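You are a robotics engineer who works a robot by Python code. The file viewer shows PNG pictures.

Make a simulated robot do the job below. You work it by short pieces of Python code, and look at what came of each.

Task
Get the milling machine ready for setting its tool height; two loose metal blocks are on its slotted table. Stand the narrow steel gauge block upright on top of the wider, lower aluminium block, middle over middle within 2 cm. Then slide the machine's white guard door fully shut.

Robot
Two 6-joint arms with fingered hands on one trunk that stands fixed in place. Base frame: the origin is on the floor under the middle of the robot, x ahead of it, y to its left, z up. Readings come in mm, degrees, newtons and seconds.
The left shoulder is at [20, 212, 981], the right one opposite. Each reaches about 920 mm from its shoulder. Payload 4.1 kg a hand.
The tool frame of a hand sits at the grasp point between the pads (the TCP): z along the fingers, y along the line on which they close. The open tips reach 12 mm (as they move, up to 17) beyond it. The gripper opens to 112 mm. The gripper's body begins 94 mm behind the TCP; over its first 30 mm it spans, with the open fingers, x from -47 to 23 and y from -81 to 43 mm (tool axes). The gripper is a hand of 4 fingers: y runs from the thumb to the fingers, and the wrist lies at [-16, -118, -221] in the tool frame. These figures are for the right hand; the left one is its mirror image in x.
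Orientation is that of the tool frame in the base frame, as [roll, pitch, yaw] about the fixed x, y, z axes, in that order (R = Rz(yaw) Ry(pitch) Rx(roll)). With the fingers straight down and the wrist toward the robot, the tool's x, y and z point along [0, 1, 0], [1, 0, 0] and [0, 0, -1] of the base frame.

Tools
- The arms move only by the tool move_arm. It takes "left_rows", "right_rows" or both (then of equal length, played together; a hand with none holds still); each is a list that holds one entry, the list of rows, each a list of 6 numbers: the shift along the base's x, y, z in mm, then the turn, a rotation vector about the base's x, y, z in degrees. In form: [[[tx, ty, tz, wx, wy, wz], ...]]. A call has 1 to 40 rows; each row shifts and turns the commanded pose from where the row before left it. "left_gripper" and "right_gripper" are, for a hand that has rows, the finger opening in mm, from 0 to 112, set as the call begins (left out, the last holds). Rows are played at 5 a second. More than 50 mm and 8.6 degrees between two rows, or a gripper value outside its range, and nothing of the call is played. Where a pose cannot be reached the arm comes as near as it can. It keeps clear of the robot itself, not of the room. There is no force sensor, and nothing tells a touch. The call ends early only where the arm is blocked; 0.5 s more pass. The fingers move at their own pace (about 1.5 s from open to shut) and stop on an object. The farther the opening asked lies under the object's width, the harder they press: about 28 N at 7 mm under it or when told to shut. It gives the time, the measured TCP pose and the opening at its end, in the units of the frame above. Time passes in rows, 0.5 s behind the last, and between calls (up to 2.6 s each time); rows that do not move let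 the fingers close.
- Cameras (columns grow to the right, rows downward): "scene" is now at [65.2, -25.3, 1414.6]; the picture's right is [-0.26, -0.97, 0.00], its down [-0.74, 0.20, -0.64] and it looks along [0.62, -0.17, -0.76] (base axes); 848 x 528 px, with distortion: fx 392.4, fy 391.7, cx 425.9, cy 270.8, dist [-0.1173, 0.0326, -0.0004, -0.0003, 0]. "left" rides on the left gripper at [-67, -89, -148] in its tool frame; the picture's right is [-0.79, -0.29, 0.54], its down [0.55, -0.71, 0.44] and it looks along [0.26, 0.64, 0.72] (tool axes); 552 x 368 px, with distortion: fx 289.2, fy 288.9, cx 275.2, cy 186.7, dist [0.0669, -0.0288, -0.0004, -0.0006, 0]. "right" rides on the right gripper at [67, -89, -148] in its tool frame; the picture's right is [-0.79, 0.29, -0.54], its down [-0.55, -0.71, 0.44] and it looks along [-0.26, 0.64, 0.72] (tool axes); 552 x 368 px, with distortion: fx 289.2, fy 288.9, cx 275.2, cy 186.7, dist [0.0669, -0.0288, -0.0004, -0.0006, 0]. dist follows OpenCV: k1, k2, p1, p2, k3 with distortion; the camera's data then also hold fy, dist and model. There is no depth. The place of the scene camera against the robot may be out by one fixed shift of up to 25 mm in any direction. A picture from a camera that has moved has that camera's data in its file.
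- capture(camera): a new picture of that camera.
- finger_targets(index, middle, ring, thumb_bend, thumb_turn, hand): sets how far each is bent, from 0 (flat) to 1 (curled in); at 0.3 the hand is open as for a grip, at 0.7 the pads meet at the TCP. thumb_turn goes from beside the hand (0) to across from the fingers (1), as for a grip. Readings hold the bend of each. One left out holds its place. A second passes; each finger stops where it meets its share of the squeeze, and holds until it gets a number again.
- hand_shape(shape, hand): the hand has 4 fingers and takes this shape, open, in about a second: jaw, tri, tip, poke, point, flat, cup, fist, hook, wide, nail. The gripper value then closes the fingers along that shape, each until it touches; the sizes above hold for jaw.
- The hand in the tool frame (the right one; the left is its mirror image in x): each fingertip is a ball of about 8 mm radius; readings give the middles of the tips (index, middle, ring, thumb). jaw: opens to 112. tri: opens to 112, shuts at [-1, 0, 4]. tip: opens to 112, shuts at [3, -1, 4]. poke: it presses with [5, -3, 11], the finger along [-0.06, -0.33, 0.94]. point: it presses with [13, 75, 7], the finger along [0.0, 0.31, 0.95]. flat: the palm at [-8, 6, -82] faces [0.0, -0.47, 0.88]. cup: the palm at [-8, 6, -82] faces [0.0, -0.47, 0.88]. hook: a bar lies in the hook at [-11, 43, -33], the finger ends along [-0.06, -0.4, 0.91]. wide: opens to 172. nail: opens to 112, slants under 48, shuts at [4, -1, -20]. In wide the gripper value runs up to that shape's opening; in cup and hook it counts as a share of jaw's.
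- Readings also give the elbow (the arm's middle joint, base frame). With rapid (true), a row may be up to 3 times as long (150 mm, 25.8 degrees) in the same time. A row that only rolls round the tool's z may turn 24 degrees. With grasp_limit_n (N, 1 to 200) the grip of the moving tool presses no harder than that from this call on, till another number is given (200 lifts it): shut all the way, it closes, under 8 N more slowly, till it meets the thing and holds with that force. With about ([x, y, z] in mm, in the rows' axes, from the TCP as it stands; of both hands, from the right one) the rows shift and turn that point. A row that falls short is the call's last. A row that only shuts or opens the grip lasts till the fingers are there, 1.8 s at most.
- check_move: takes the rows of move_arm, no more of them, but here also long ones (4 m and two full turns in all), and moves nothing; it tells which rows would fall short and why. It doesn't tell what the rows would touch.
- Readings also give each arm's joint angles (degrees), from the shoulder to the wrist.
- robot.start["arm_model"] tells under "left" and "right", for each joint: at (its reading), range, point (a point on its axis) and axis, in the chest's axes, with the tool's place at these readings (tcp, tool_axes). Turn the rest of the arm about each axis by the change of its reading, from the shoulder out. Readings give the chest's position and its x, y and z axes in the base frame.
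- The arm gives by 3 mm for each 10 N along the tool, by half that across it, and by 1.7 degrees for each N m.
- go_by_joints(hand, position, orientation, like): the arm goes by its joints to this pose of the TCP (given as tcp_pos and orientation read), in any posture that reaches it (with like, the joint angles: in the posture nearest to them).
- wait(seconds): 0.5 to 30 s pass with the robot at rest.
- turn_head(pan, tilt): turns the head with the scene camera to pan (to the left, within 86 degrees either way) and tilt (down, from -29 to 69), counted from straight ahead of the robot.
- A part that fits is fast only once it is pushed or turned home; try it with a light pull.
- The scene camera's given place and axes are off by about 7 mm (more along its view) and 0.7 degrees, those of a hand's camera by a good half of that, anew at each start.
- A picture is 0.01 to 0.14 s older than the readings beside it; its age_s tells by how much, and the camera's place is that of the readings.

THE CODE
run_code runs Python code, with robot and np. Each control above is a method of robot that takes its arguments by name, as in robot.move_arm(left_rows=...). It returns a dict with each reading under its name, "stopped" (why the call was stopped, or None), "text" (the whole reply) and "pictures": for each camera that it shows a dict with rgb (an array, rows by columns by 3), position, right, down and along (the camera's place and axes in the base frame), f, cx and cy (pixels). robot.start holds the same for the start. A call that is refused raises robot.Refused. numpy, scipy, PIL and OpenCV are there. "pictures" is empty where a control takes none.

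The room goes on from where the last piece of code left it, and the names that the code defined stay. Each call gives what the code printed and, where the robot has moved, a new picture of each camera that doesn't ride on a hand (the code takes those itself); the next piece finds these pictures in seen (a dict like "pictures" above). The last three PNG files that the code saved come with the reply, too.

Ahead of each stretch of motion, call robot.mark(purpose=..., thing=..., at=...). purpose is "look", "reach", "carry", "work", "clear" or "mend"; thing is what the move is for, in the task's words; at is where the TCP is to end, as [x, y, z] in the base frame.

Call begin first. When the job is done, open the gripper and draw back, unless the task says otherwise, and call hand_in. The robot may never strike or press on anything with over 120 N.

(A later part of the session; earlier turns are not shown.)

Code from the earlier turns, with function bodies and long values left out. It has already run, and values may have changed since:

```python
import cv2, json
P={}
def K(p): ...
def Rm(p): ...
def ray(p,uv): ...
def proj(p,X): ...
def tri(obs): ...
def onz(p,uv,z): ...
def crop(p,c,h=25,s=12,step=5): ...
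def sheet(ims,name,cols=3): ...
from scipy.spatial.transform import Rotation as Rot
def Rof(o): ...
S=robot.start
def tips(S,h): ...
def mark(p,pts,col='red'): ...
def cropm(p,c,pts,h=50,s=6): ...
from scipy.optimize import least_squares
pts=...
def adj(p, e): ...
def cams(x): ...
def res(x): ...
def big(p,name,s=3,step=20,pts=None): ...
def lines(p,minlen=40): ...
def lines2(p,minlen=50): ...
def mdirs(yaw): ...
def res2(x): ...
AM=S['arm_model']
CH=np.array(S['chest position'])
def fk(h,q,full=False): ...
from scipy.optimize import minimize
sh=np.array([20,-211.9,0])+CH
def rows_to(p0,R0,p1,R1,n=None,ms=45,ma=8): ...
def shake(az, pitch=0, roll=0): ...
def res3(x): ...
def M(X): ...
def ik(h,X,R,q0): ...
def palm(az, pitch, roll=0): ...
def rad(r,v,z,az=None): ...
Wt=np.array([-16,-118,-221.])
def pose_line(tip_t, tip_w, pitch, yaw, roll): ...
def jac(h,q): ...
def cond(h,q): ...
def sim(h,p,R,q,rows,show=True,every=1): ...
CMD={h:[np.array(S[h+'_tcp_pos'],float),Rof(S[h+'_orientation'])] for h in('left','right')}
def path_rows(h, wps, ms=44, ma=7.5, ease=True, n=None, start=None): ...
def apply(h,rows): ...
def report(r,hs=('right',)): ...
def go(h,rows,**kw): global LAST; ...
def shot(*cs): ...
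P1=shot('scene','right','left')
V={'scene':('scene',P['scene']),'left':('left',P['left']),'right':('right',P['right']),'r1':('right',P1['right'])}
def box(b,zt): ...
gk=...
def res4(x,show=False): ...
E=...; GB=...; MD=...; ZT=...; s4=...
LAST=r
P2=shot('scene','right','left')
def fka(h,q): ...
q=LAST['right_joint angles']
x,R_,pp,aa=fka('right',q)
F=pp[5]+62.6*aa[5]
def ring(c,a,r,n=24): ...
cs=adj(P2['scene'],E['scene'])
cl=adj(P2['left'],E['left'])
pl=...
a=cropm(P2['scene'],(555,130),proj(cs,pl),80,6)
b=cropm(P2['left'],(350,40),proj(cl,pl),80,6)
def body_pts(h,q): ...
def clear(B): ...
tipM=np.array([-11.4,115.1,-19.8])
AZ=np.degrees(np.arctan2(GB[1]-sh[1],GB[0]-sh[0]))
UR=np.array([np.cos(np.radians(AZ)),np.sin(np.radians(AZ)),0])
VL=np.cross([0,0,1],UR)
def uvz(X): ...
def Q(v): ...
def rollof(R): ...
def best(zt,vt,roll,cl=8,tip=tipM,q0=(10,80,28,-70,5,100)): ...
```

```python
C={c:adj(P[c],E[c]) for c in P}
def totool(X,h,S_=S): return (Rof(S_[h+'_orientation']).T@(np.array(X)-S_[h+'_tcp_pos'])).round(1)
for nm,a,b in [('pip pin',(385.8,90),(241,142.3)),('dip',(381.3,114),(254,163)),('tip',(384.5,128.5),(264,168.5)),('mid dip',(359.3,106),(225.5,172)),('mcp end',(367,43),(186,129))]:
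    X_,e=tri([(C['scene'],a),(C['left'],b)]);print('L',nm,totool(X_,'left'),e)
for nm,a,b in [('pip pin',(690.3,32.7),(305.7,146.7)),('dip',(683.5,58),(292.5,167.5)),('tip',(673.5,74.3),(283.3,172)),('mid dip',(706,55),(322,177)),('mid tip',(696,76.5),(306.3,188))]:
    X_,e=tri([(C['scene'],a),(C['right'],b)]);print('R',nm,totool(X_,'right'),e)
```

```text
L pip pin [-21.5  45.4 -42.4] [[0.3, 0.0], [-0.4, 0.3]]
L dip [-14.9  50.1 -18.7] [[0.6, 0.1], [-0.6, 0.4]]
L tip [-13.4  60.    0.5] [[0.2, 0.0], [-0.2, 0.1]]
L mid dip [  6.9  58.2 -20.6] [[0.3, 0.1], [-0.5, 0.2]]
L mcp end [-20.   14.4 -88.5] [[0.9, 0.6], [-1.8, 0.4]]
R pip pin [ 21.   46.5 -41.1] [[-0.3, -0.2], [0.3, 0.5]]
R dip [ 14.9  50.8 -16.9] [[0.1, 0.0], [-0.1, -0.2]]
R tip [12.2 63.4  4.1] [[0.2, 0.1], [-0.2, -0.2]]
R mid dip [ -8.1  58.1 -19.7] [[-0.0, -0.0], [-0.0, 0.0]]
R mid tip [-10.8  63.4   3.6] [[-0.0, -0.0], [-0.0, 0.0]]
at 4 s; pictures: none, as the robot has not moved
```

```python
def best(zt,vt,roll,cl=8,cm=0.01,tip=tipM,q0=(10,78,30,-75,10,85),show=True):
    T=lambda v:uvz((lambda xr:xr[0]+xr[1]@tip)(fk('right',Q(v))))
    cons=[{'type':'eq','fun':lambda v:T(v)[1:]-[vt,zt]},{'type':'eq','fun':lambda v:rollof(fk('right',Q(v))[1])[0]-roll},{'type':'ineq','fun':lambda v:np.r_[np.array(clear(body_pts('right',Q(v))))-cl,1000*(cond('right',Q(v))-cm)]}]
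    o=minimize(lambda v:-T(v)[0],q0,constraints=cons,method='SLSQP',options={'maxiter':200,'eps':1e-4})
    q=Q(o.x);x,R,pp,aa=fka('right',q)
    if show: print('z',zt,'v',vt,'reach',round(-o.fun,1),q.round(1),'roll,pitch,yaw',np.round(rollof(R),1),'wrist',uvz(pp[5]).round(),'clr',np.round(clear(body_pts('right',q)),1),'c',round(cond('right',q),3))
    return q
def jrows(h,qa,qb,n,start=None):
    wps=[fk(h,np.array(qa)+(np.array(qb)-np.array(qa))*s) for s in np.linspace(0,1,n+1)[1:]]
    return wps
qn=ik('right',*CMD['right'],LAST['right_joint angles'])[0];print(qn.round(1))
def chk(rows,h='right'):
    t=robot.check_move(**{h+'_rows':[rows]})['text'];return t
for cm in (0.0,0.005,0.01,0.02,0.04):
    q=best(938,-30,30,cm=cm)
    rows=path_rows('right',jrows('right',qn,q,12),n=20)
    print('   ',chk(rows).split('\n')[0])
```

```text
[   6.3   45.7    0.    73.3 -117.4   23.7  117.2]
z 938 v -30 reach 975.0 [ 11.3  78.    0.   28.1 -86.4   3.7  98.3] roll,pitch,yaw [30.   9.6 -2.9] wrist [671. -15. 989.] clr [ 8. 18.] c -0.0
    every row is in reach
z 938 v -30 reach 974.3 [ 11.6  77.4   0.   29.4 -92.6   4.  104.7] roll,pitch,yaw [30.  10.  -3.4] wrist [671. -12. 991.] clr [ 8.  18.9] c 0.005
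    every row is in reach
z 938 v -30 reach 973.4 [ 11.9  76.8   0.   30.4 -98.5   4.2 110.8] roll,pitch,yaw [30.  10.2 -3.9] wrist [671. -10. 993.] clr [ 8.  20.2] c 0.01
    every row is in reach
z 938 v -30 reach 971.5 [  12.4   75.9    0.    32.1 -109.1    5.   121.7] roll,pitch,yaw [30.  10.4 -5. ] wrist [669.  -4. 993.] clr [ 8.  19.5] c 0.02
    every row is in reach
z 938 v -30 reach 966.9 [  12.8   74.5    0.    35.1 -124.2    7.4  137.4] roll,pitch,yaw [30.  10.  -7.1] wrist [665.   7. 992.] clr [ 8.  18.6] c 0.04
    every row is in reach
at 4 s; pictures: scene
```

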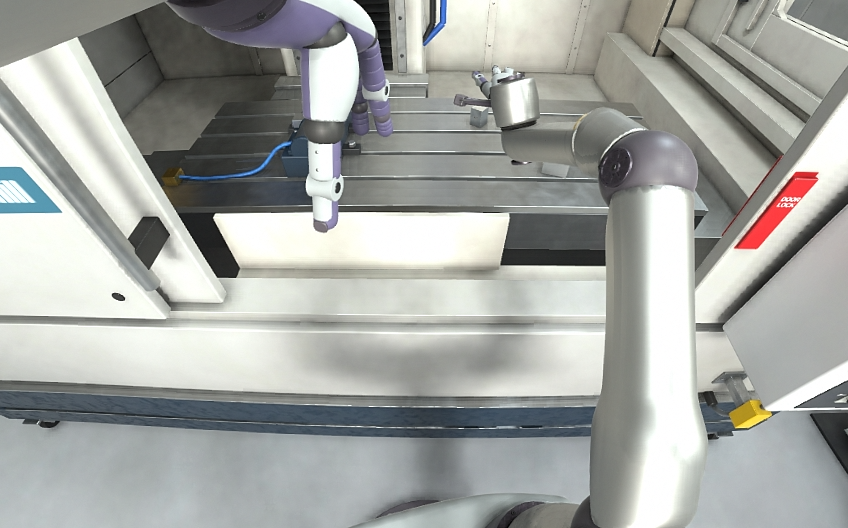

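```python
qF=best(938,-30,30,cm=0.003)
xF,RF=fk('right',qF)
def tip_pose(u,v,z,R,tip=None): 
    tip=tipM if tip is None else tip
    return sh*[1,1,0]+u*UR+v*VL+np.array([0,0,z])-R@tip,R
pre=tip_pose(955,-30,962,RF)
qp=ik('right',*pre,qF+[0,-5,0,10,-10,0,10])[0];print(qp.round(1))
rows=path_rows('right',jrows('right',qn,qp,8),ms=35,ma=6)
o=sim('right',*CMD['right'],qn,rows)
print([np.round(clear(body_pts('right',q)),0).tolist() for _,_,q in o])
print([uvz(p+R@tipM).round().tolist() for p,R,_ in o])
print(chk(rows))
```

```text
z 938 v -30 reach 974.6 [ 11.5  77.6   0.   28.9 -90.2   3.9 102.2] roll,pitch,yaw [30.   9.8 -3.2] wrist [671. -13. 991.] clr [ 8.  18.5] c 0.003
[  16.1   68.9    0.    35.1 -167.6   -2.5  178.4]
0 [ 818. -357. 1000.] [   7.   47.    0.   70. -121.   22.  122.] 0.0 0.0 c 0.13 elbow [ 316. -323. 1179.] wrist [ 608. -309. 1129.]
1 [ 840. -352.  997.] [   9.   51.    0.   65. -129.   18.  131.] 0.0 0.0 c 0.116 elbow [ 328. -326. 1158.] wrist [ 621. -315. 1115.]
2 [ 860. -347.  986.] [  10.   55.    0.   57. -138.   13.  143.] 0.0 0.0 c 0.097 elbow [ 341. -330. 1130.] wrist [ 634. -323. 1094.]
3 [ 874. -344.  963.] [  13.   61.    0.   49. -150.    7.  156.] 0.0 0.0 c 0.069 elbow [ 353. -334. 1097.] wrist [ 645. -333. 1066.]
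4 [ 880. -346.  935.] [  14.   65.    0.   42. -158.    2.  167.] 0.0 0.0 c 0.039 elbow [ 361. -337. 1068.] wrist [ 652. -343. 1040.]
5 [ 881. -351.  914.] [  16.   67.    0.   38. -164.   -1.  174.] 0.0 0.0 c 0.018 elbow [ 364. -340. 1050.] wrist [ 655. -350. 1023.]
6 [ 881. -353.  904.] [  16.   69.    0.   35. -167.   -2.  178.] 0.0 0.0 c 0.002 elbow [ 365. -340. 1040.] wrist [ 656. -353. 1015.]
[[157.0, 122.0], [139.0, 109.0], [117.0, 95.0], [95.0, 84.0], [75.0, 81.0], [62.0, 80.0], [58.0, 78.0]]
[[894.0, -32.0, 1069.0], [912.0, -25.0, 1068.0], [929.0, -19.0, 1056.0], [943.0, -16.0, 1030.0], [951.0, -20.0, 998.0], [954.0, -27.0, 973.0], [955.0, -30.0, 962.0]]
every row is in reach
right fingertips at the last pose, as now bent (base frame): [[948.0, -400.0, 976.0], [950.0, -428.0, 962.0], [931.0, -445.0, 948.0], [909.0, -354.0, 992.0]]
at 4 s; pictures: scene
```

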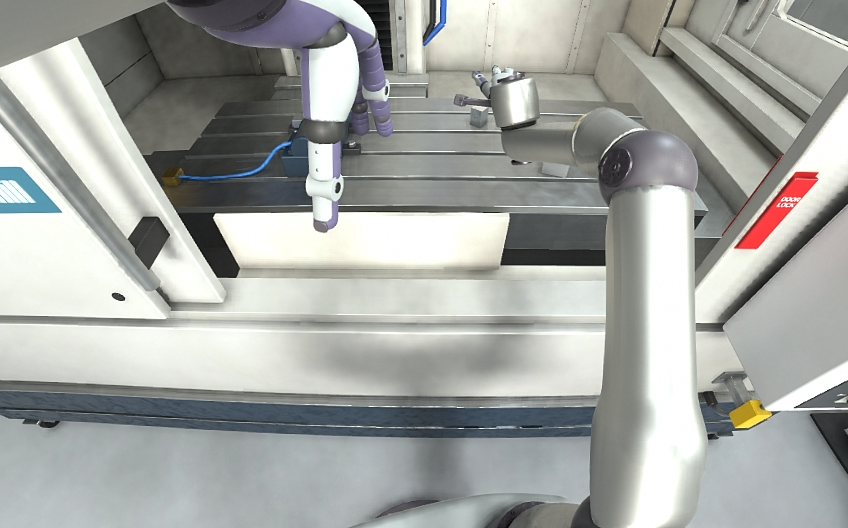

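```python
def ikp(u,v,z,roll,q5,q6,tip=None,q0=(10,72,40,105)):
    tip=tipM if tip is None else tip
    def f(w):
        x,R=fk('right',[w[0],w[1],0,w[2],q5,q6,w[3]])
        return np.r_[uvz(x+R@tip)-[u,v,z],rollof(R)[0]-roll]
    o=least_squares(f,q0,bounds=([-129,-84,24,-172],[129,118,147,172]));w=o.x
    return np.array([w[0],w[1],0,w[2],q5,q6,w[3]]),np.abs(o.fun).max()
def info(q,tip=None):
    tip=tipM if tip is None else tip
    x,R,pp,aa=fka('right',q)
    print('tip',uvz(x+R@tip).round(1),q.round(1),'rpy',np.round(rollof(R),1),'wrist',uvz(pp[5]).round(),'clr',np.round(clear(body_pts('right',q)),1),'c',round(cond('right',q),3))
for a in [(955,-30,962,30,-100,10),(955,-30,962,30,-105,8),(965,-30,955,30,-100,7),(972,-30,950,30,-95,5),(974,-30,945,30,-92,4.5),(974,-30,938,30,-92,4.5),(974.5,-30,938,30,-90,4),(960,-15,940,30,-97,8),(940,-15,940,30,-100,10),(900,-15,940,30,-100,14)]:
    q,e=ikp(*a);print(round(e,2),end=' ');info(q)
```

```text
0.0 tip [955. -30. 962.] [   9.6   66.8    0.    45.2 -100.    10.   115. ] rpy [30.  14.6 -6.5] wrist [ 658.    3. 1040.] clr [56.3 48.4] c 0.038
0.0 tip [955. -30. 962.] [  10.6   66.4    0.    45.9 -105.     8.   119.1] rpy [30.  14.3 -5.3] wrist [ 657.   -3. 1038.] clr [54. 48.] c 0.037
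0.0 tip [965. -30. 955.] [  10.8   70.7    0.    39.1 -100.     7.   113.5] rpy [30.  12.6 -5. ] wrist [ 665.   -4. 1022.] clr [37.9 37.3] c 0.024
0.0 tip [972. -30. 950.] [ 11.2  74.7   0.   32.8 -95.    5.  107.5] rpy [30.  10.6 -3.9] wrist [ 670.  -10. 1007.] clr [22.9 29.8] c 0.01
0.0 tip [974. -30. 945.] [ 11.2  76.6   0.   30.  -92.    4.5 104.3] rpy [30.   9.9 -3.7] wrist [671. -11. 998.] clr [14.7 24.5] c 0.006
0.0 tip [974. -30. 938.] [ 11.4  77.3   0.   29.5 -92.    4.5 104.3] rpy [30.  10.1 -3.7] wrist [671. -11. 992.] clr [ 9.1 20. ] c 0.005
0.0 tip [974.5 -30.  938. ] [ 11.4  77.6   0.   28.9 -90.    4.  102.1] rpy [30.   9.9 -3.3] wrist [671. -13. 991.] clr [ 8.3 18.9] c 0.003
0.0 tip [960. -15. 940.] [  9.7  69.9   0.   42.3 -97.    8.  111.1] rpy [30.  15.  -4.2] wrist [ 663.    6. 1019.] clr [36.8 33.4] c 0.027
0.0 tip [940. -15. 940.] [   9.1   63.5    0.    53.  -100.    10.   115.5] rpy [30.  18.7 -4.8] wrist [ 649.    9. 1039.] clr [58.4 43.4] c 0.045
0.0 tip [900. -15. 940.] [   7.6   54.9    0.    67.4 -100.    14.   118.8] rpy [30.  24.1 -6.5] wrist [ 620.   16. 1066.] clr [96.4 62.5] c 0.071
at 4 s; pictures: none, as the robot has not moved
```

```python
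robot.mark(purpose='reach',thing='steel gauge block',at=[float(v) for v in xF.round()])
r=robot.finger_targets(index=0.25,middle=0.0,ring=0.0,thumb_bend=0.3,thumb_turn=0.0,hand='right');LAST=r;report(r)
qp,_=ikp(955,-30,962,30,-100,10)
rows=path_rows('right',jrows('right',qn,qp,8),ms=30,ma=5)
r=go('right',rows);QC=qp
print(uvz(tips(r,'right')).round(1))
P3=shot('scene','right','left');big(P3['right'],'r.png',3)
sheet([crop(P3['scene'],(490,110),40,12,5),crop(P3['left'],(290,52),40,12,5)],'z.png',2)
```

```text
t 5.7 stopped None
right [805.7, -359.3, 998.2] [152.5, -9.5, 64.3] err [ 0.1  0.4 -1.8] [-0.1  0.4  0. ] gap 113.2 bend [0.21, 0.0, 0.0, 0.32, 0.01] q [6.2, 45.7, 0.0, 73.4, -117.1, 23.9, 116.8]
  tips tool [[13.7, 79.4, -3.8], [-10.5, 119.1, -24.1], [-39.2, 108.1, -27.4], [104.1, 14.6, -67.7]] 
  tips base [[870.6, -382.9, 1039.9], [880.9, -421.0, 1071.8], [858.6, -441.3, 1064.9], [828.9, -268.8, 1081.3]]
t 7.4 stopped None
right [881.8, -346.8, 912.6] [156.3, -28.5, 63.0] err [0.3 1.4 1.5] [-0.2  0.   0. ] gap 156.0 bend [0.25, 0.0, 0.0, 0.34, 0.03] q [9.6, 66.5, 0.0, 45.6, -101.0, 10.1, 115.8]
  tips tool [[12.4, 71.6, -0.6], [-10.5, 119.1, -24.1], [-39.2, 108.1, -27.4], [118.8, -30.4, -87.4]] 
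  tips base [[938.6, -379.2, 944.3], [951.0, -429.9, 969.1], [929.7, -446.6, 954.1], [858.4, -254.0, 1028.9]]
[[ 934.2   16.5  944.3]
 [ 956.4  -30.7  969.1]
 [ 938.8  -51.2  954.1]
 [ 831.   123.6 1028.9]]
at 7 s; pictures: scene, r.png, z.png
```

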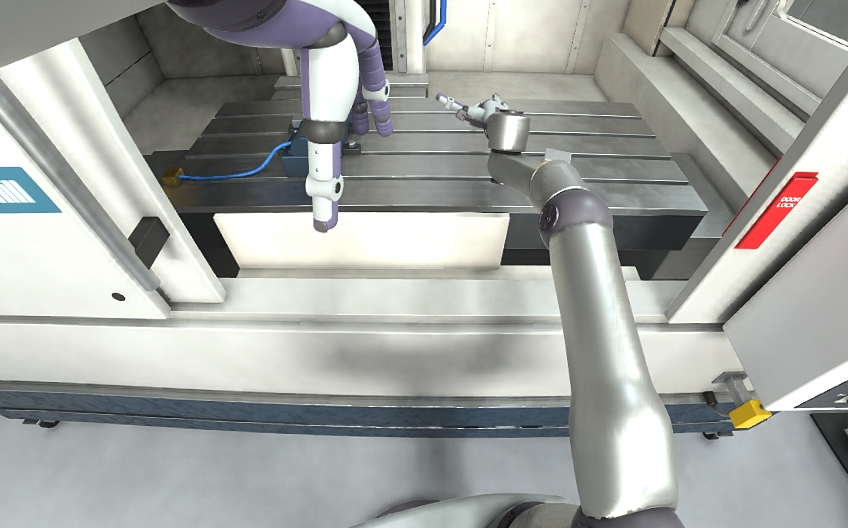

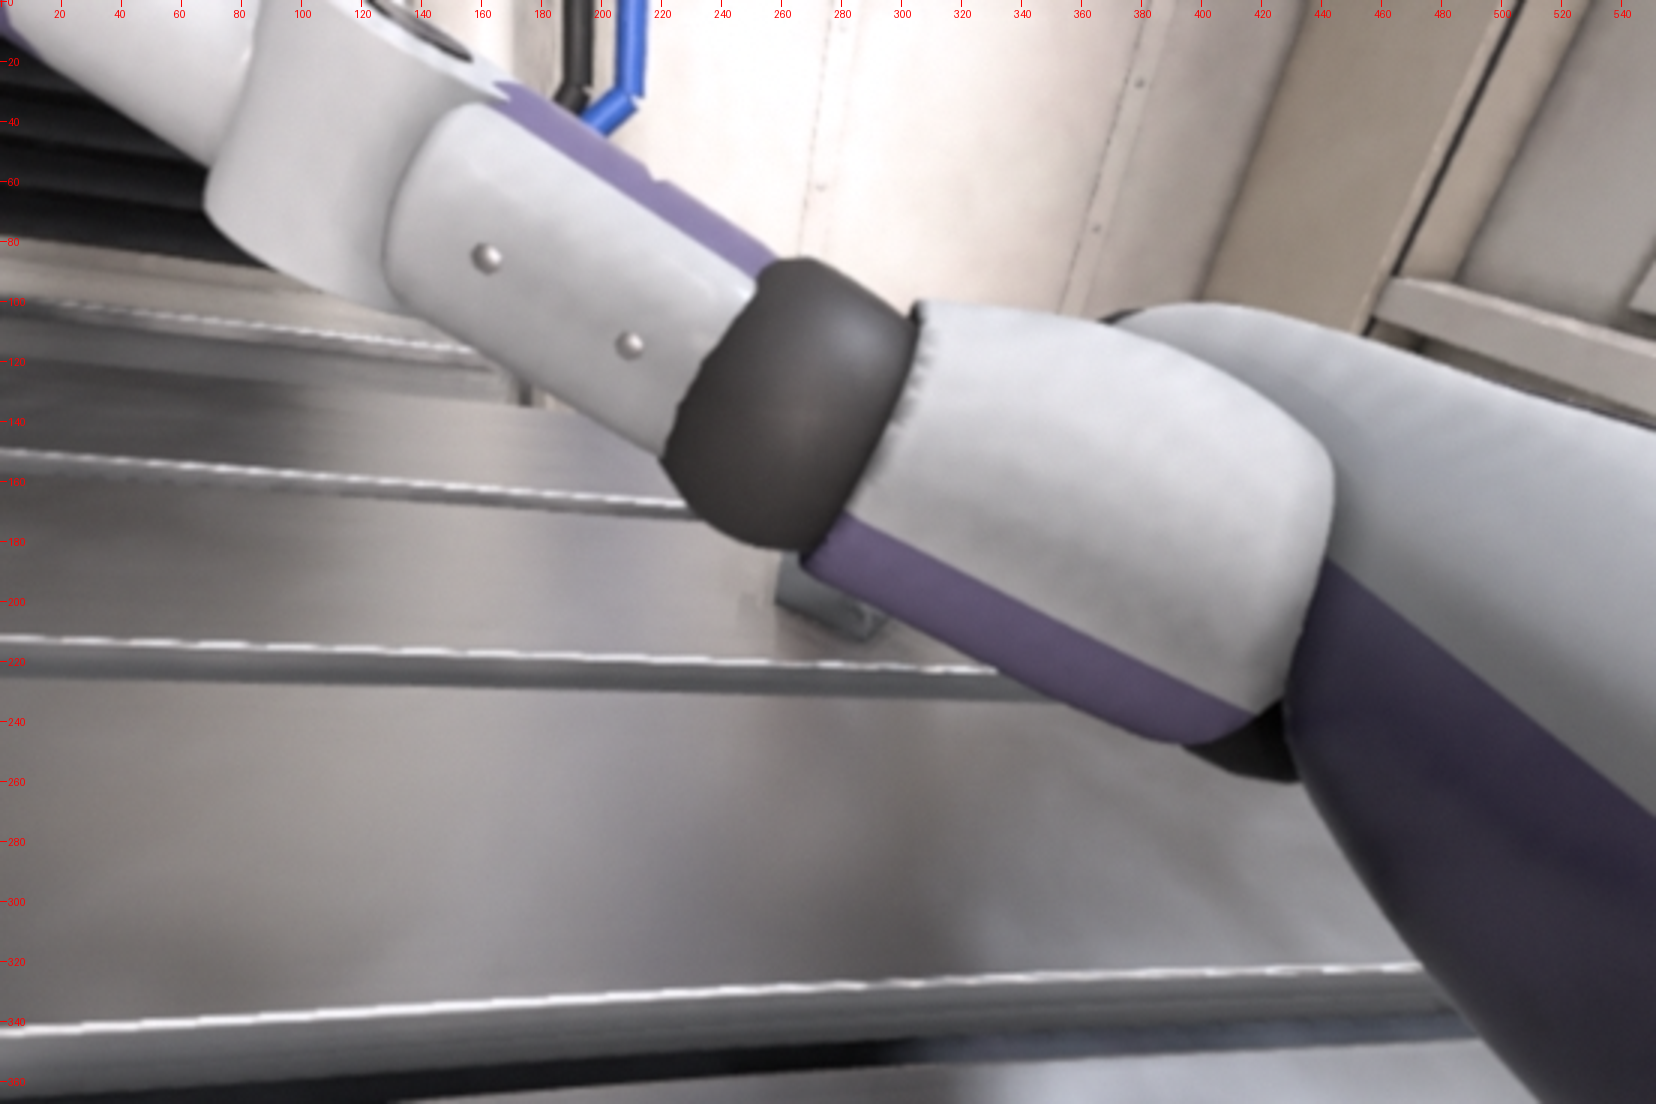

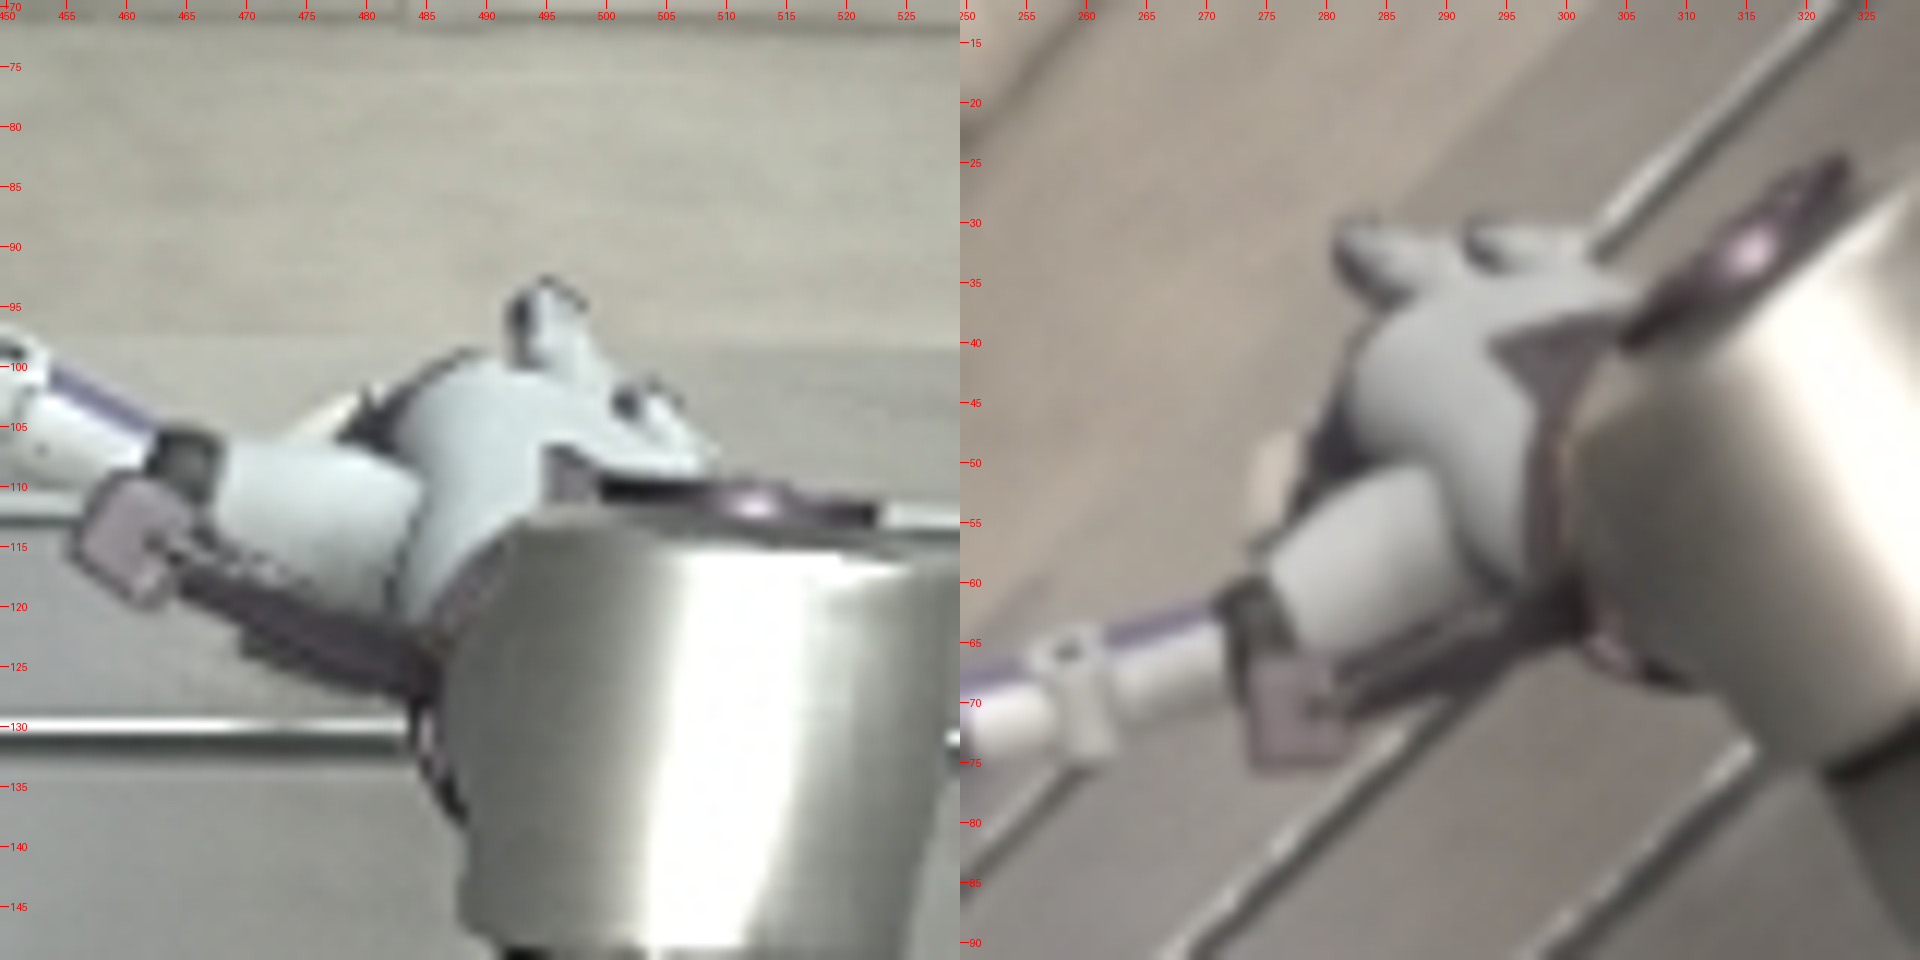

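```python
c3=adj(P3['right'],E['right'])
gb=box(GB,ZT);print({k:proj(c3,gb[v])[0].round(1).tolist() for k,v in gk.items()})
def enh(p,lo=None,hi=None):
    q=dict(p);a=p['rgb'].astype(float);q['rgb']=np.clip((a-lo)/(hi-lo)*255,0,255).astype(np.uint8);return q
sheet([cropm(enh(P3['right'],40,180),(280,200),proj(c3,np.array(list(gb.values()))),30,16)],'z.png',1)
```

```text
{'g_top_near': [297.1, 167.9], 'g_top_left': [264.0, 155.5], 'g_top_right': [312.5, 157.1], 'g_top_far': [281.9, 146.4], 'g_bot_near': [287.0, 214.3], 'g_bot_left': [257.0, 200.9], 'g_bot_right': [302.1, 200.1]}
at 7 s; pictures: z.png
```

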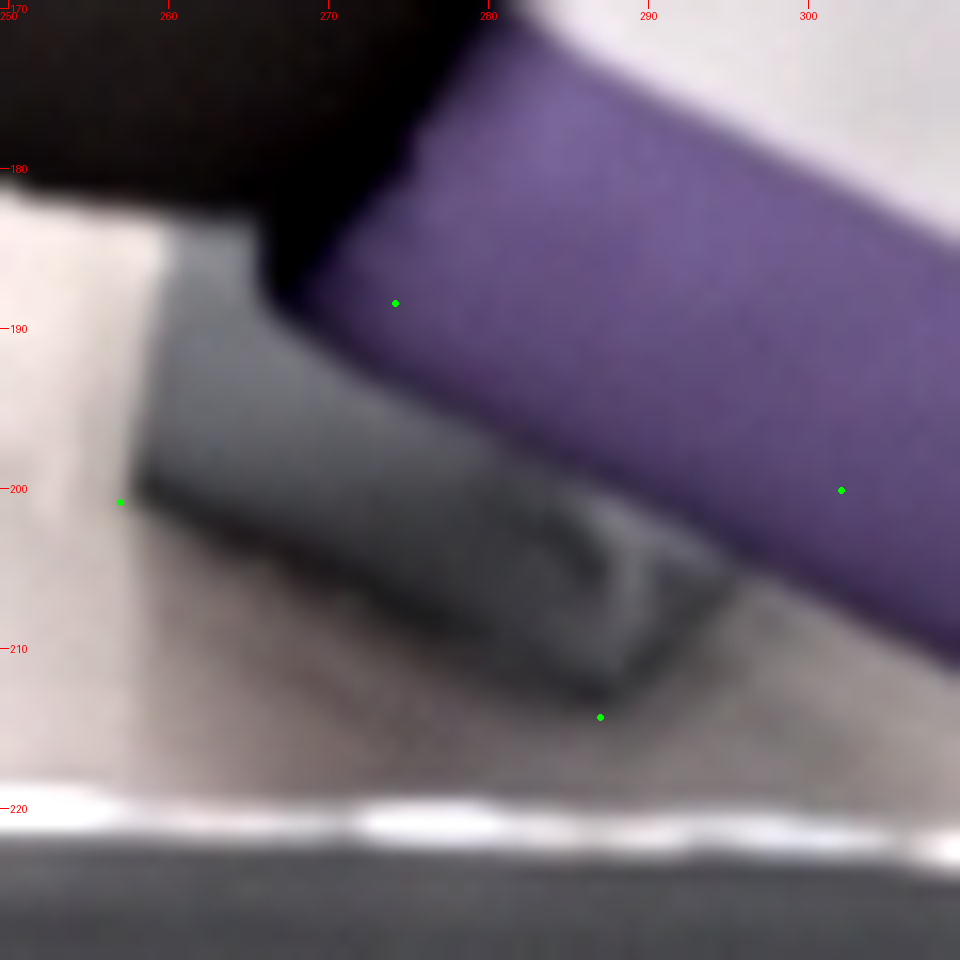

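View /workdir/runs/start0/z.png

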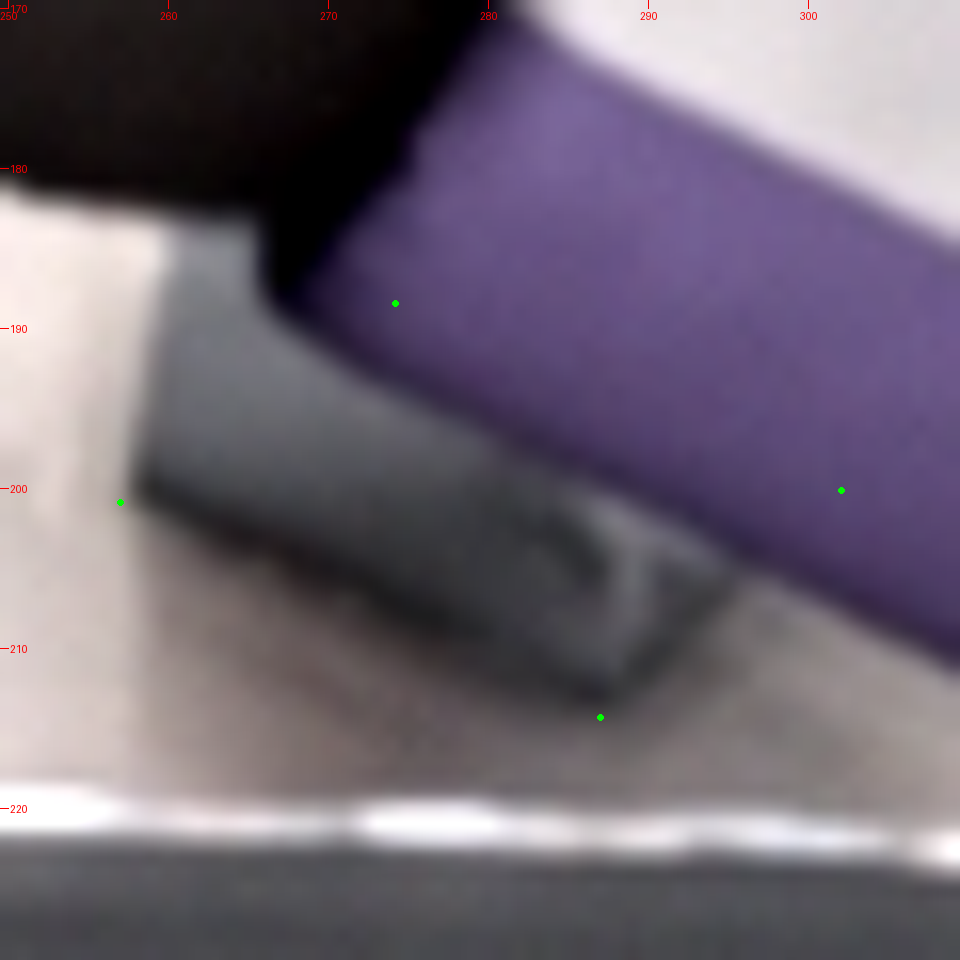

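```python
from scipy.ndimage import map_coordinates,gaussian_filter1d
V['r3']=('right',P3['right'])
pts['g_bot_near']['r3']=(287.3,213.6);pts['g_bot_left']['r3']=(257.6,200.2)
edges=[1110,1014,909,803,700]
def ridge(v,xk,ys):
    c,p=V[v];cam=adj(p,E[c]);g=cv2.cvtColor(p['rgb'],cv2.COLOR_RGB2GRAY).astype(float);out=[];H,W=g.shape
    for y in ys:
        X_=MD.T@np.array([xk,y,ZT]);
        if (X_-cam['position'])@cam['along']<80: continue
        a=proj(cam,X_)[0];b=proj(cam,X_+MD[1]*2)[0]
        if not(12<a[0]<W-12 and 12<a[1]<H-12): continue
        d=(X_-cam['position']);
        if d@cam['along']/np.linalg.norm(d)<0.6: continue
        t=(b-a)/np.linalg.norm(b-a);n=np.array([-t[1],t[0]]);s=np.arange(-6,6.01,0.1)
        pr=np.mean([map_coordinates(g,[(a[1]+n[1]*s+t[1]*k),(a[0]+n[0]*s+t[0]*k)],order=3) for k in range(-5,6)],0)
        k=pr.argmax();col=p['rgb'][int(a[1]),int(a[0])].astype(int)
        if 20<k<100 and pr[k]-max(pr[:10].mean(),pr[-10:].mean())>14 and col[2]-col[1]<22: out.append(a+n*s[k])
    return np.array(out)
RG={}
for v in V:
    for i,xk in enumerate(edges):
        o=ridge(v,xk,np.arange(-480,160,12.))
        if len(o)>3: RG[v,i]=o
def res5(x,show=False):
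    r=list(res4(x[:-5],show));Ee={c:x[6*i:6*i+6] for i,c in enumerate(['scene','left','right'])};D=mdirs(x[18])
    for (v,i),o in RG.items():
        c,p=V[v];cam=adj(p,Ee[c]);X0_=D.T@np.array([x[-5+i],0,x[19]-0.5]);n=np.cross(X0_-cam['position'],D[1]);n/=np.linalg.norm(n)
        e=(RU[v,i]@Rm(cam))@n*p['f']
        if show: print(v,i,len(o),np.median(e).round(2),np.median(np.abs(e-np.median(e))).round(2))
        r+=list(e/(0.35*np.sqrt(len(o)/2)))
    return np.array(r)
RU={}
for (v,i),o in RG.items():
    p=V[v][1];u=np.c_[cv2.undistortPointsIter(o.reshape(-1,1,2),K(p),np.array(p['dist'],float),None,None,(3,100,1e-9)).reshape(-1,2),np.ones(len(o))];u/=np.linalg.norm(u,axis=1)[:,None]
    c=V[v][0];cam=adj(p,E[c]);X0_=MD.T@np.array([edges[i],0,ZT]);n=np.cross(X0_-cam['position'],MD[1]);n/=np.linalg.norm(n);e=(u@Rm(cam))@n*p['f']
    k=np.abs(e-np.median(e))<0.8;RU[v,i]=u[k];RG[v,i]=o[k]
s5=least_squares(res5,np.r_[s4.x,edges],loss='soft_l1',x_scale='jac');res5(s5.x,True)
sd=np.sqrt(np.diag(np.linalg.inv(s5.jac.T@s5.jac)))
print(s5.x[:18].reshape(3,6).round(2),s5.cost);print(s5.x[18:32].round(1),s5.x[-5:].round(1));print(sd[18:32].round(1));print(uvz([*s5.x[20:22],s5.x[19]]))
```

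```text
g_top_far r1 [0.1 1.1]
a_bl right [-1.1  0.9]
scene 0 45 0.01 0.09
scene 1 51 -0.07 0.1
scene 2 50 0.04 0.09
scene 3 54 -0.05 0.18
scene 4 47 0.02 0.27
left 0 33 0.08 0.04
left 1 34 0.04 0.08
left 2 35 0.05 0.09
left 3 39 0.04 0.02
left 4 50 -0.05 0.09
right 0 22 0.11 0.05
right 1 43 0.07 0.07
right 2 44 -0.01 0.04
right 3 48 0.03 0.07
right 4 46 0.02 0.1
r1 0 30 0.11 0.07
r1 1 30 -0.0 0.06
r1 2 24 -0.13 0.06
r3 0 17 -0.17 0.12
r3 1 21 0.0 0.09
r3 2 23 0.07 0.15
[[ -5.2    5.3  -23.77  -0.19   0.4   -0.05]
 [  0.05   0.83   1.62  -0.03  -0.56  -0.26]
 [ -0.79  -1.43  -1.12  -0.21  -0.21  -0.03]] 99.45157480784212
[ -15.4  882.5  978.3 -404.7  -53.9   35.2   34.1   47.8  727.8 -508.   -32.7   48.9   58.4   38. ] [1118.7 1014.2  909.6  804.8  700.2]
[0.1 1.2 1.9 1.2 0.8 0.9 0.6 0.6 1.2 1.3 0.8 1.1 0.8 0.9]
[978.18474131  -0.62560308 882.53669572]
at 7 s; pictures: none, as the robot has not moved
```

```python
import time
E={c:s5.x[6*i:6*i+6] for i,c in enumerate(['scene','left','right'])};YAW=s5.x[18];MD=mdirs(YAW);ZT=s5.x[19];GB=s5.x[20:26].copy();AB=s5.x[26:32].copy()
GB[3:]=[35,34.5,49]
AZ=np.degrees(np.arctan2(GB[1]-sh[1],GB[0]-sh[0]));UR=np.array([np.cos(np.radians(AZ)),np.sin(np.radians(AZ)),0]);VL=np.cross([0,0,1],UR)
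print({k:uvz(box(GB,ZT)[v]).round(1).tolist() for k,v in gk.items()})
tipI=np.array([16.5,103.6,-24.4])
def best2(zt,vt,roll,tip,cl=8,cm=0.003): return best(zt,vt,roll,cl,cm,tip)
for roll in (0,10): best2(902,-12,roll,tipI)
for a in [(953.5,-16,902,0,-95,9),(953.5,-16,902,0,-90,10),(953.5,-16,902,0,-100,9),(953.5,-16,904,5,-95,9),(955,5,904,5,-92,8)]:
    q,e=ikp(*a,tip=tipI,q0=(10,72,40,80));print(round(e,2),end=' ');info(q,tipI)
print(uvz(LAST['right_tcp_pos'])-uvz(fk('right',LAST['right_joint angles'])[0]))
```

```text
{'g_top_near': [953.6, -0.9, 931.5], 'g_top_left': [976.9, 24.5, 931.5], 'g_top_right': [979.4, -24.5, 931.5], 'g_top_far': [1002.7, 0.9, 931.5], 'g_bot_near': [953.6, -0.9, 882.5], 'g_bot_left': [976.9, 24.5, 882.5], 'g_bot_right': [979.4, -24.5, 882.5]}
z 902 v -12 reach 958.1 [ 10.3  78.4   0.   28.4 -77.   15.6  61.6] roll,pitch,yaw [-0.  15.1 -6. ] wrist [671. -11. 983.] clr [ 8.  17.4] c 0.003
z 902 v -12 reach 958.4 [  9.9  78.2   0.   29.1 -74.3  14.5  69.3] roll,pitch,yaw [10.  15.6 -6.4] wrist [671.  -9. 981.] clr [ 8.  17.6] c 0.003
0.0 tip [953.5 -16.  902. ] [ 13.7  73.7   0.   38.  -95.    9.   77.5] rpy [ 0.  15.  -2.5] wrist [667. -32. 983.] clr [ 1.3 15.1] c 0.022
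0.0 tip [953.5 -16.  902. ] [ 13.   73.8   0.   37.4 -90.   10.   72.9] rpy [ 0.  15.4 -2.8] wrist [667. -31. 985.] clr [ 4.9 15.5] c 0.02
0.0 tip [953.5 -16.  902. ] [  14.1   73.5    0.    38.5 -100.     9.    82.5] rpy [ 0.  14.7 -2.9] wrist [666. -30. 981.] clr [-1.1 14.2] c 0.027
0.0 tip [953.5 -16.  904. ] [ 13.4  73.3   0.   38.8 -95.    9.   82.9] rpy [ 5.  15.3 -3.2] wrist [666. -29. 984.] clr [ 2.6 15. ] c 0.024
0.0 tip [955.   5. 904.] [ 12.3  74.5   0.   37.2 -92.    8.   79.3] rpy [ 5.  14.8 -1.1] wrist [668. -18. 981.] clr [ 0.8 11.5] c 0.017
[0.62845884 1.30634478 0.04212771]
at 7 s; pictures: none, as the robot has not moved
```

```python
BIAS=np.array([0.6,1.3,0.0])
def plan(specs,tip,q0=(10,72,40,80)):
    qs=[]
    for a in specs:
        a=list(a);a[0]-=BIAS[0];a[1]-=BIAS[1];a[2]-=BIAS[2]
        q,e=ikp(*a,tip=tip,q0=q0);print(round(e,2),end=' ');info(q,tip);qs.append(q)
    return qs
def qrows(qs,h='right',sub=4,**kw):
    wps=[];qa=QC
    for q in qs: wps+=jrows(h,qa,q,sub);qa=q
    return path_rows(h,wps,**kw)
qs=plan([(949,-21,935,10,-93,13),(951,-20,912,5,-88,15),(953.5,-17,903,5,-84,15)],tipI)
rows=qrows(qs,ms=12,ma=5)
o=sim('right',*CMD['right'],QC,rows,show=False)
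for p,R,q in o: print(uvz(p+R@tipI).round(1),uvz(p+R@tipM).round(1),q.round(),np.round(clear(body_pts('right',q)),1))
print(chk(rows))
```

```text
0.0 tip [948.4 -22.3 935. ] [ 11.4  68.7   0.   43.7 -93.   13.   88.2] rpy [10.  16.3 -6.6] wrist [ 662.  -18. 1017.] clr [36.6 32.4] c 0.038
0.0 tip [950.4 -21.3 912. ] [ 11.1  71.8   0.   39.9 -88.   15.   78.7] rpy [ 5.  17.1 -7.2] wrist [ 666.  -14. 1001.] clr [21.8 25. ] c 0.033
0.0 tip [952.9 -18.3 903. ] [ 10.9  74.1   0.   36.7 -84.   15.   74.5] rpy [ 5.  17.1 -6.9] wrist [668. -13. 992.] clr [13.9 20.9] c 0.024
[949.8  -4.3 971.7] [955.2 -31.7 959.5] [ 10.  67.   0.  45. -99.  10. 112.] [54.6 46.8]
[949.9  -7.7 965.5] [955.6 -35.8 954.8] [ 10.  67.   0.  45. -98.  11. 108.] [51.1 43.8]
[949.9 -11.2 958.9] [955.9 -39.7 949.8] [ 10.  68.   0.  45. -97.  11. 103.] [47.7 41. ]
[949.6 -14.6 951.9] [955.9 -43.5 944.4] [ 11.  68.   0.  44. -96.  12.  98.] [44.3 38.3]
[949.2 -18.  944.7] [955.9 -47.2 938.7] [ 11.  68.   0.  44. -94.  12.  94.] [40.9 35.7]
[948.6 -21.4 937.1] [955.7 -50.7 932.6] [ 11.  69.   0.  44. -93.  13.  89.] [37.5 33.1]
[949.4 -22.  926.6] [956.7 -51.5 923.4] [ 11.  70.   0.  42. -91.  14.  85.] [31.1 29. ]
[950.3 -21.5 914.8] [957.8 -51.  912.7] [ 11.  71.   0.  40. -89.  15.  80.] [23.5 25.6]
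[952.  -19.6 906.6] [959.7 -49.  904.8] [ 11.  73.   0.  38. -86.  15.  76.] [17.  23.6]
[952.9 -18.3 903. ] [960.7 -47.8 901.2] [ 11.  74.   0.  37. -84.  15.  74.] [13.9 20.9]
every row is in reach
right fingertips at the last pose, as now bent (base frame): [[932.0, -411.0, 868.0], [954.0, -448.0, 907.0], [933.0, -470.0, 903.0], [848.0, -270.0, 915.0]]
at 7 s; pictures: scene
```

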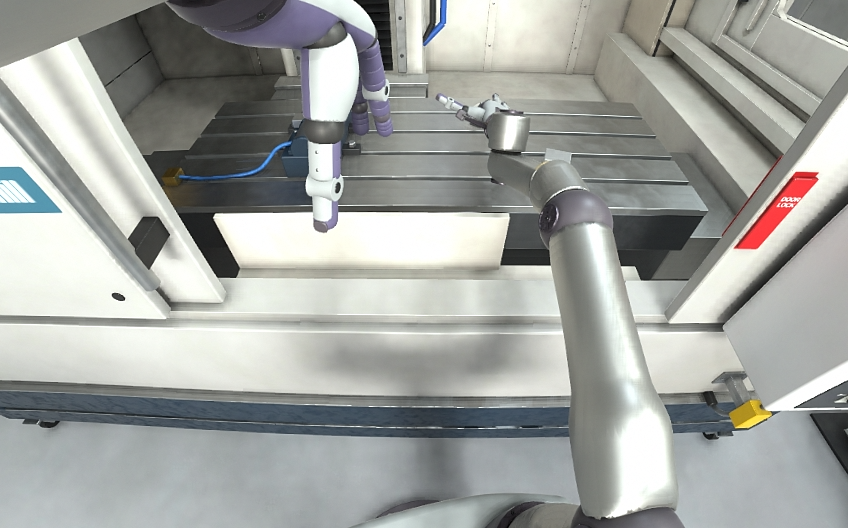

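```python
robot.mark(purpose='reach',thing='steel gauge block',at=[float(v) for v in fk('right',qs[-1])[0].round()])
r=robot.hand_shape(shape='flat',hand='right');LAST=r;report(r)
if r['right_bend'][0]<0.1:
    r=go('right',rows);QC=qs[-1]
    print(uvz(tips(r,'right')).round(1),np.round(clear(body_pts('right',r['right_joint angles'])),1))
def look(name='z.png',GBx=None,cen=None,h=60,s=8):
    Pn=shot('right','scene','left');cam=adj(Pn['right'],E['right']);b=box(GB if GBx is None else GBx,ZT);Bp=np.array(list(b.values()))
    T=tips(LAST,'right');uv=proj(cam,Bp);c=uv.mean(0) if cen is None else cen
    a=cropm(Pn['right'],c,np.vstack([uv]),h,s)
    cs_=adj(Pn['scene'],E['scene']);cl_=adj(Pn['left'],E['left'])
    b1=cropm(Pn['scene'],proj(cs_,Bp).mean(0),proj(cs_,Bp),30,16);b2=cropm(Pn['left'],proj(cl_,Bp).mean(0),proj(cl_,Bp),30,16)
    sheet([a,b1],name,2);big(Pn['right'],'r.png',2);return Pn
P4=look()
```

```text
t 8.3 stopped None
right [881.9, -346.9, 912.8] [156.3, -28.5, 63.0] err [0.4 1.3 1.7] [-0.2  0.   0. ] gap 0.3 bend [0.0, 0.0, 0.0, 0.33, 0.04] q [9.6, 66.5, 0.0, 45.6, -101.1, 10.1, 115.9]
  tips tool [[17.1, 109.1, -29.0], [-10.9, 117.7, -22.6], [-39.2, 108.1, -27.4], [48.1, 61.2, -51.7]] 
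  tips base [[952.1, -403.5, 982.8], [950.8, -429.2, 967.4], [929.8, -446.7, 954.3], [916.9, -355.8, 999.0]]
t 10.7 stopped None
right [866.4, -397.4, 837.1] [156.6, -4.5, 69.4] err [ 0.2  1.  -0.9] [ 0.   0.2 -0. ] gap 0.3 bend [0.0, 0.0, 0.0, 0.71, 0.0] q [10.8, 73.9, 0.0, 37.2, -84.9, 15.3, 75.4]
  tips tool [[17.1, 109.1, -29.0], [-11.2, 117.7, -22.2], [-39.2, 108.1, -27.4], [44.6, 62.2, -52.6]] 
  tips base [[953.4, -417.8, 908.2], [953.5, -447.7, 903.1], [933.5, -470.1, 901.9], [913.9, -373.9, 913.4]]
[[956.4 -17.7 908.2]
 [962.3 -47.  903.1]
 [947.1 -72.9 901.9]
 [909.   17.5 913.4]] [13.3 20.3]
at 11 s; pictures: scene, z.png, r.png
```

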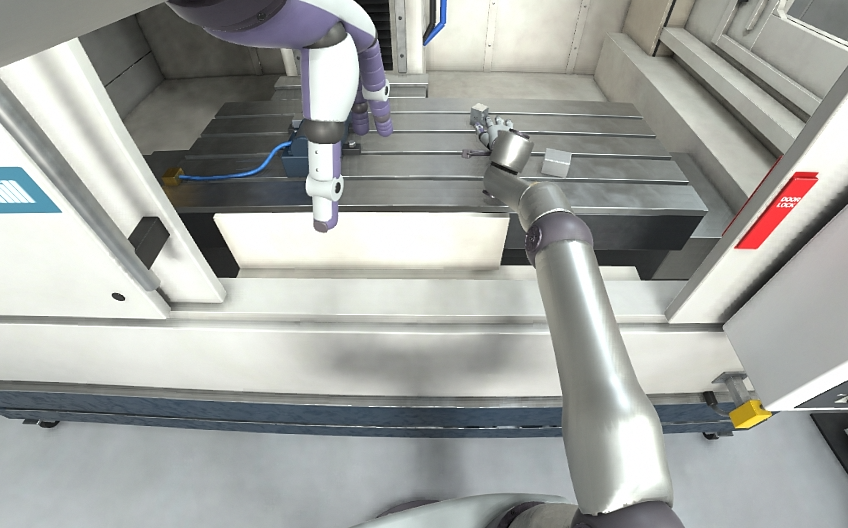

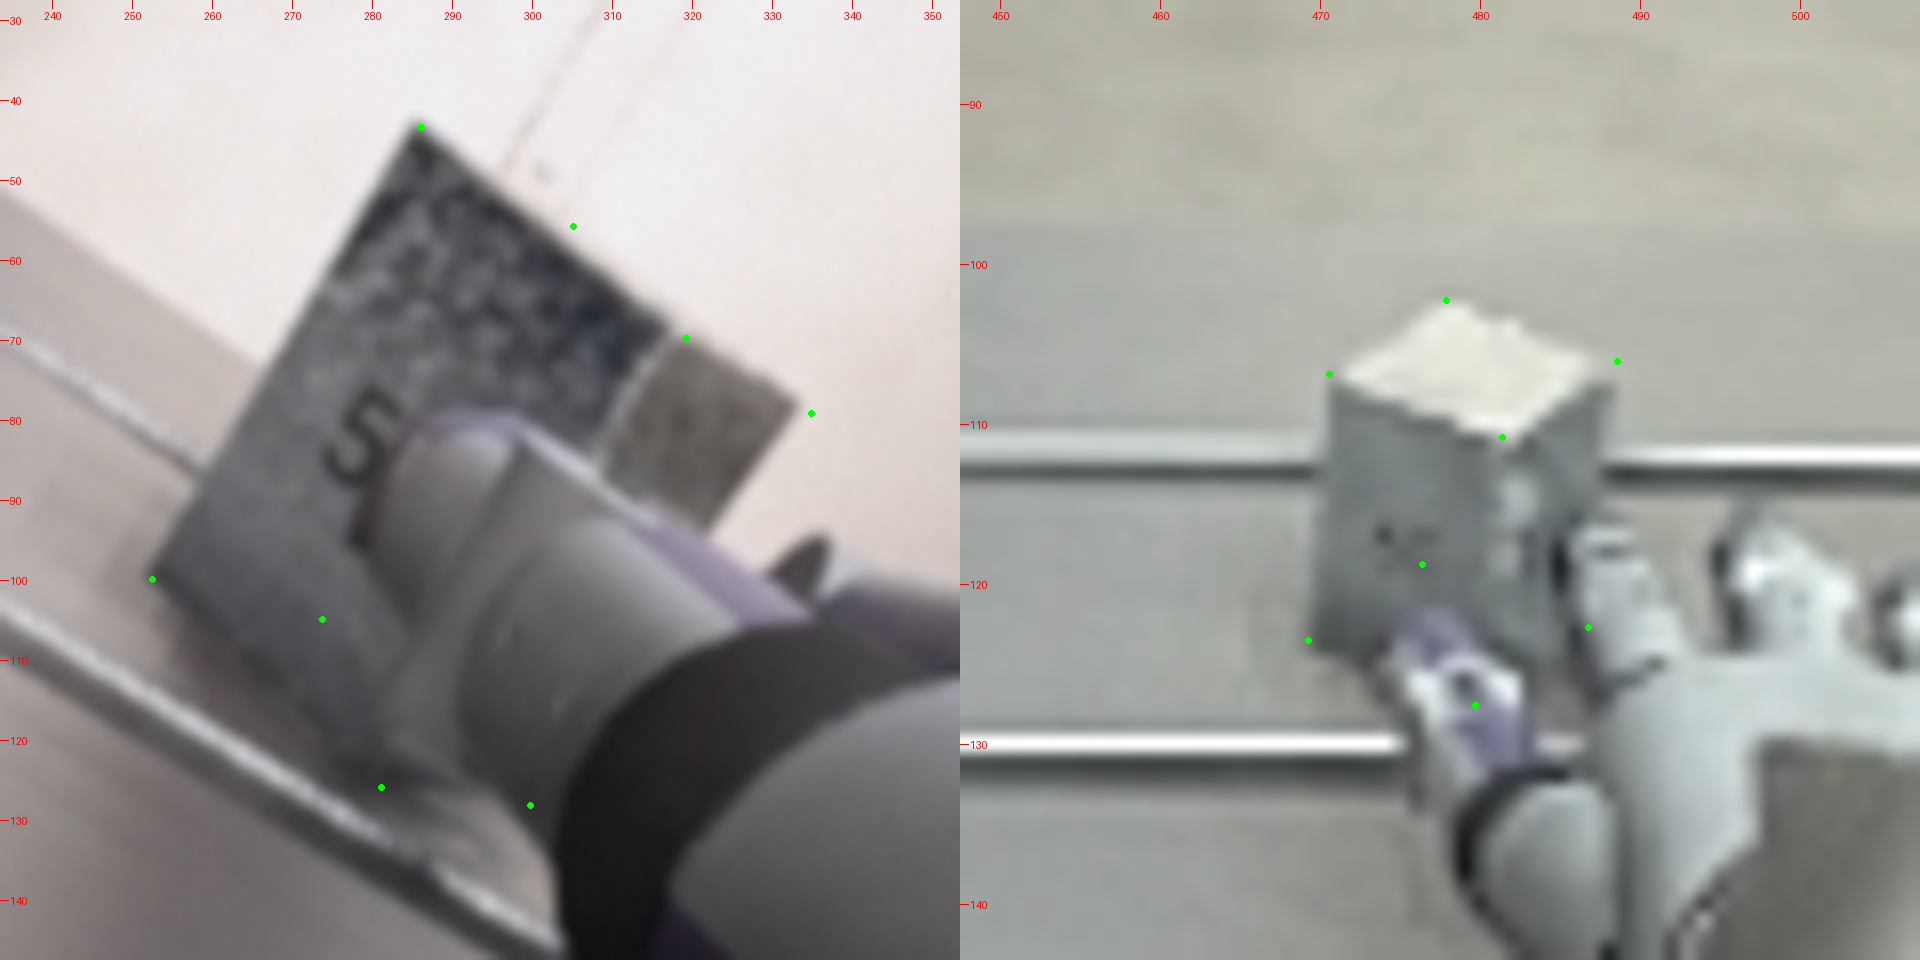

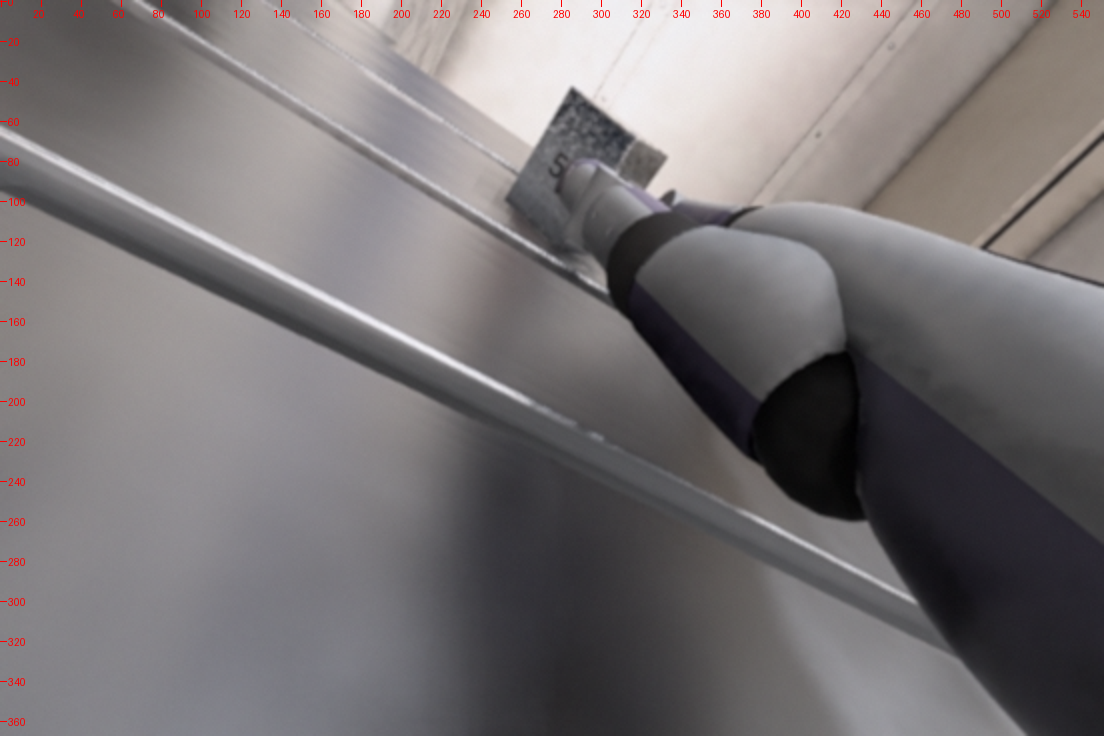

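```python
tipI=np.array([17.1,109.1,-29.0]);tipM=np.array([-11.2,117.7,-22.2])
def bias_now(tip,k): 
    x,R=fk('right',QC);return uvz(tips(LAST,'right')[k])-uvz(x+R@tip)
BIAS=bias_now(tipI,0);print(BIAS)
qs=plan([(954,-15,904,3,-84,15),(954.5,-3,904,3,-84,15)],tipI)
rows=qrows(qs,ms=2.5,ma=2,ease=False)
print(len(rows),chk(rows).split('\n')[0])
robot.mark(purpose='work',thing='steel gauge block',at=[float(v) for v in fk('right',qs[-1])[0].round()])
r=go('right',rows);QC=qs[-1]
print(uvz(tips(r,'right')).round(1),np.round(clear(body_pts('right',r['right_joint angles'])),1))
P5=look()
```

```text
[ 0.29050129  1.0008685  -1.27556177]
0.0 tip [953.7 -16.  905.3] [ 10.9  73.3   0.   38.2 -84.   15.   72.4] rpy [ 3.  17.2 -6.2] wrist [667. -14. 992.] clr [14.8 21.5] c 0.027
0.0 tip [954.2  -4.  905.3] [ 10.2  73.7   0.   37.9 -84.   15.   72.3] rpy [ 3.  17.1 -5.5] wrist [667.  -5. 992.] clr [14.3 20.7] c 0.026
7 every row is in reach
t 12.6 stopped None
right [866.2, -387.5, 835.3] [157.0, -2.7, 71.2] err [1.  1.1 0.1] [ 0.1 -0.  -0.2] gap 105.6 bend [0.01, 0.0, 0.0, 0.71, 0.0] q [10.3, 73.6, 0.0, 38.4, -85.6, 14.9, 74.1]
  tips tool [[17.2, 105.8, -28.7], [-11.2, 117.7, -22.2], [-39.2, 108.1, -27.4], [44.6, 62.2, -52.6]] 
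  tips base [[952.3, -402.0, 903.8], [955.9, -433.2, 901.1], [936.6, -456.2, 900.8], [914.2, -360.4, 910.0]]
[[952.2  -2.5 903.8]
 [961.9 -32.3 901.1]
 [947.5 -58.7 900.8]
 [906.6  30.8 910. ]] [13.  19.7]
at 13 s; pictures: scene, z.png, r.png
```

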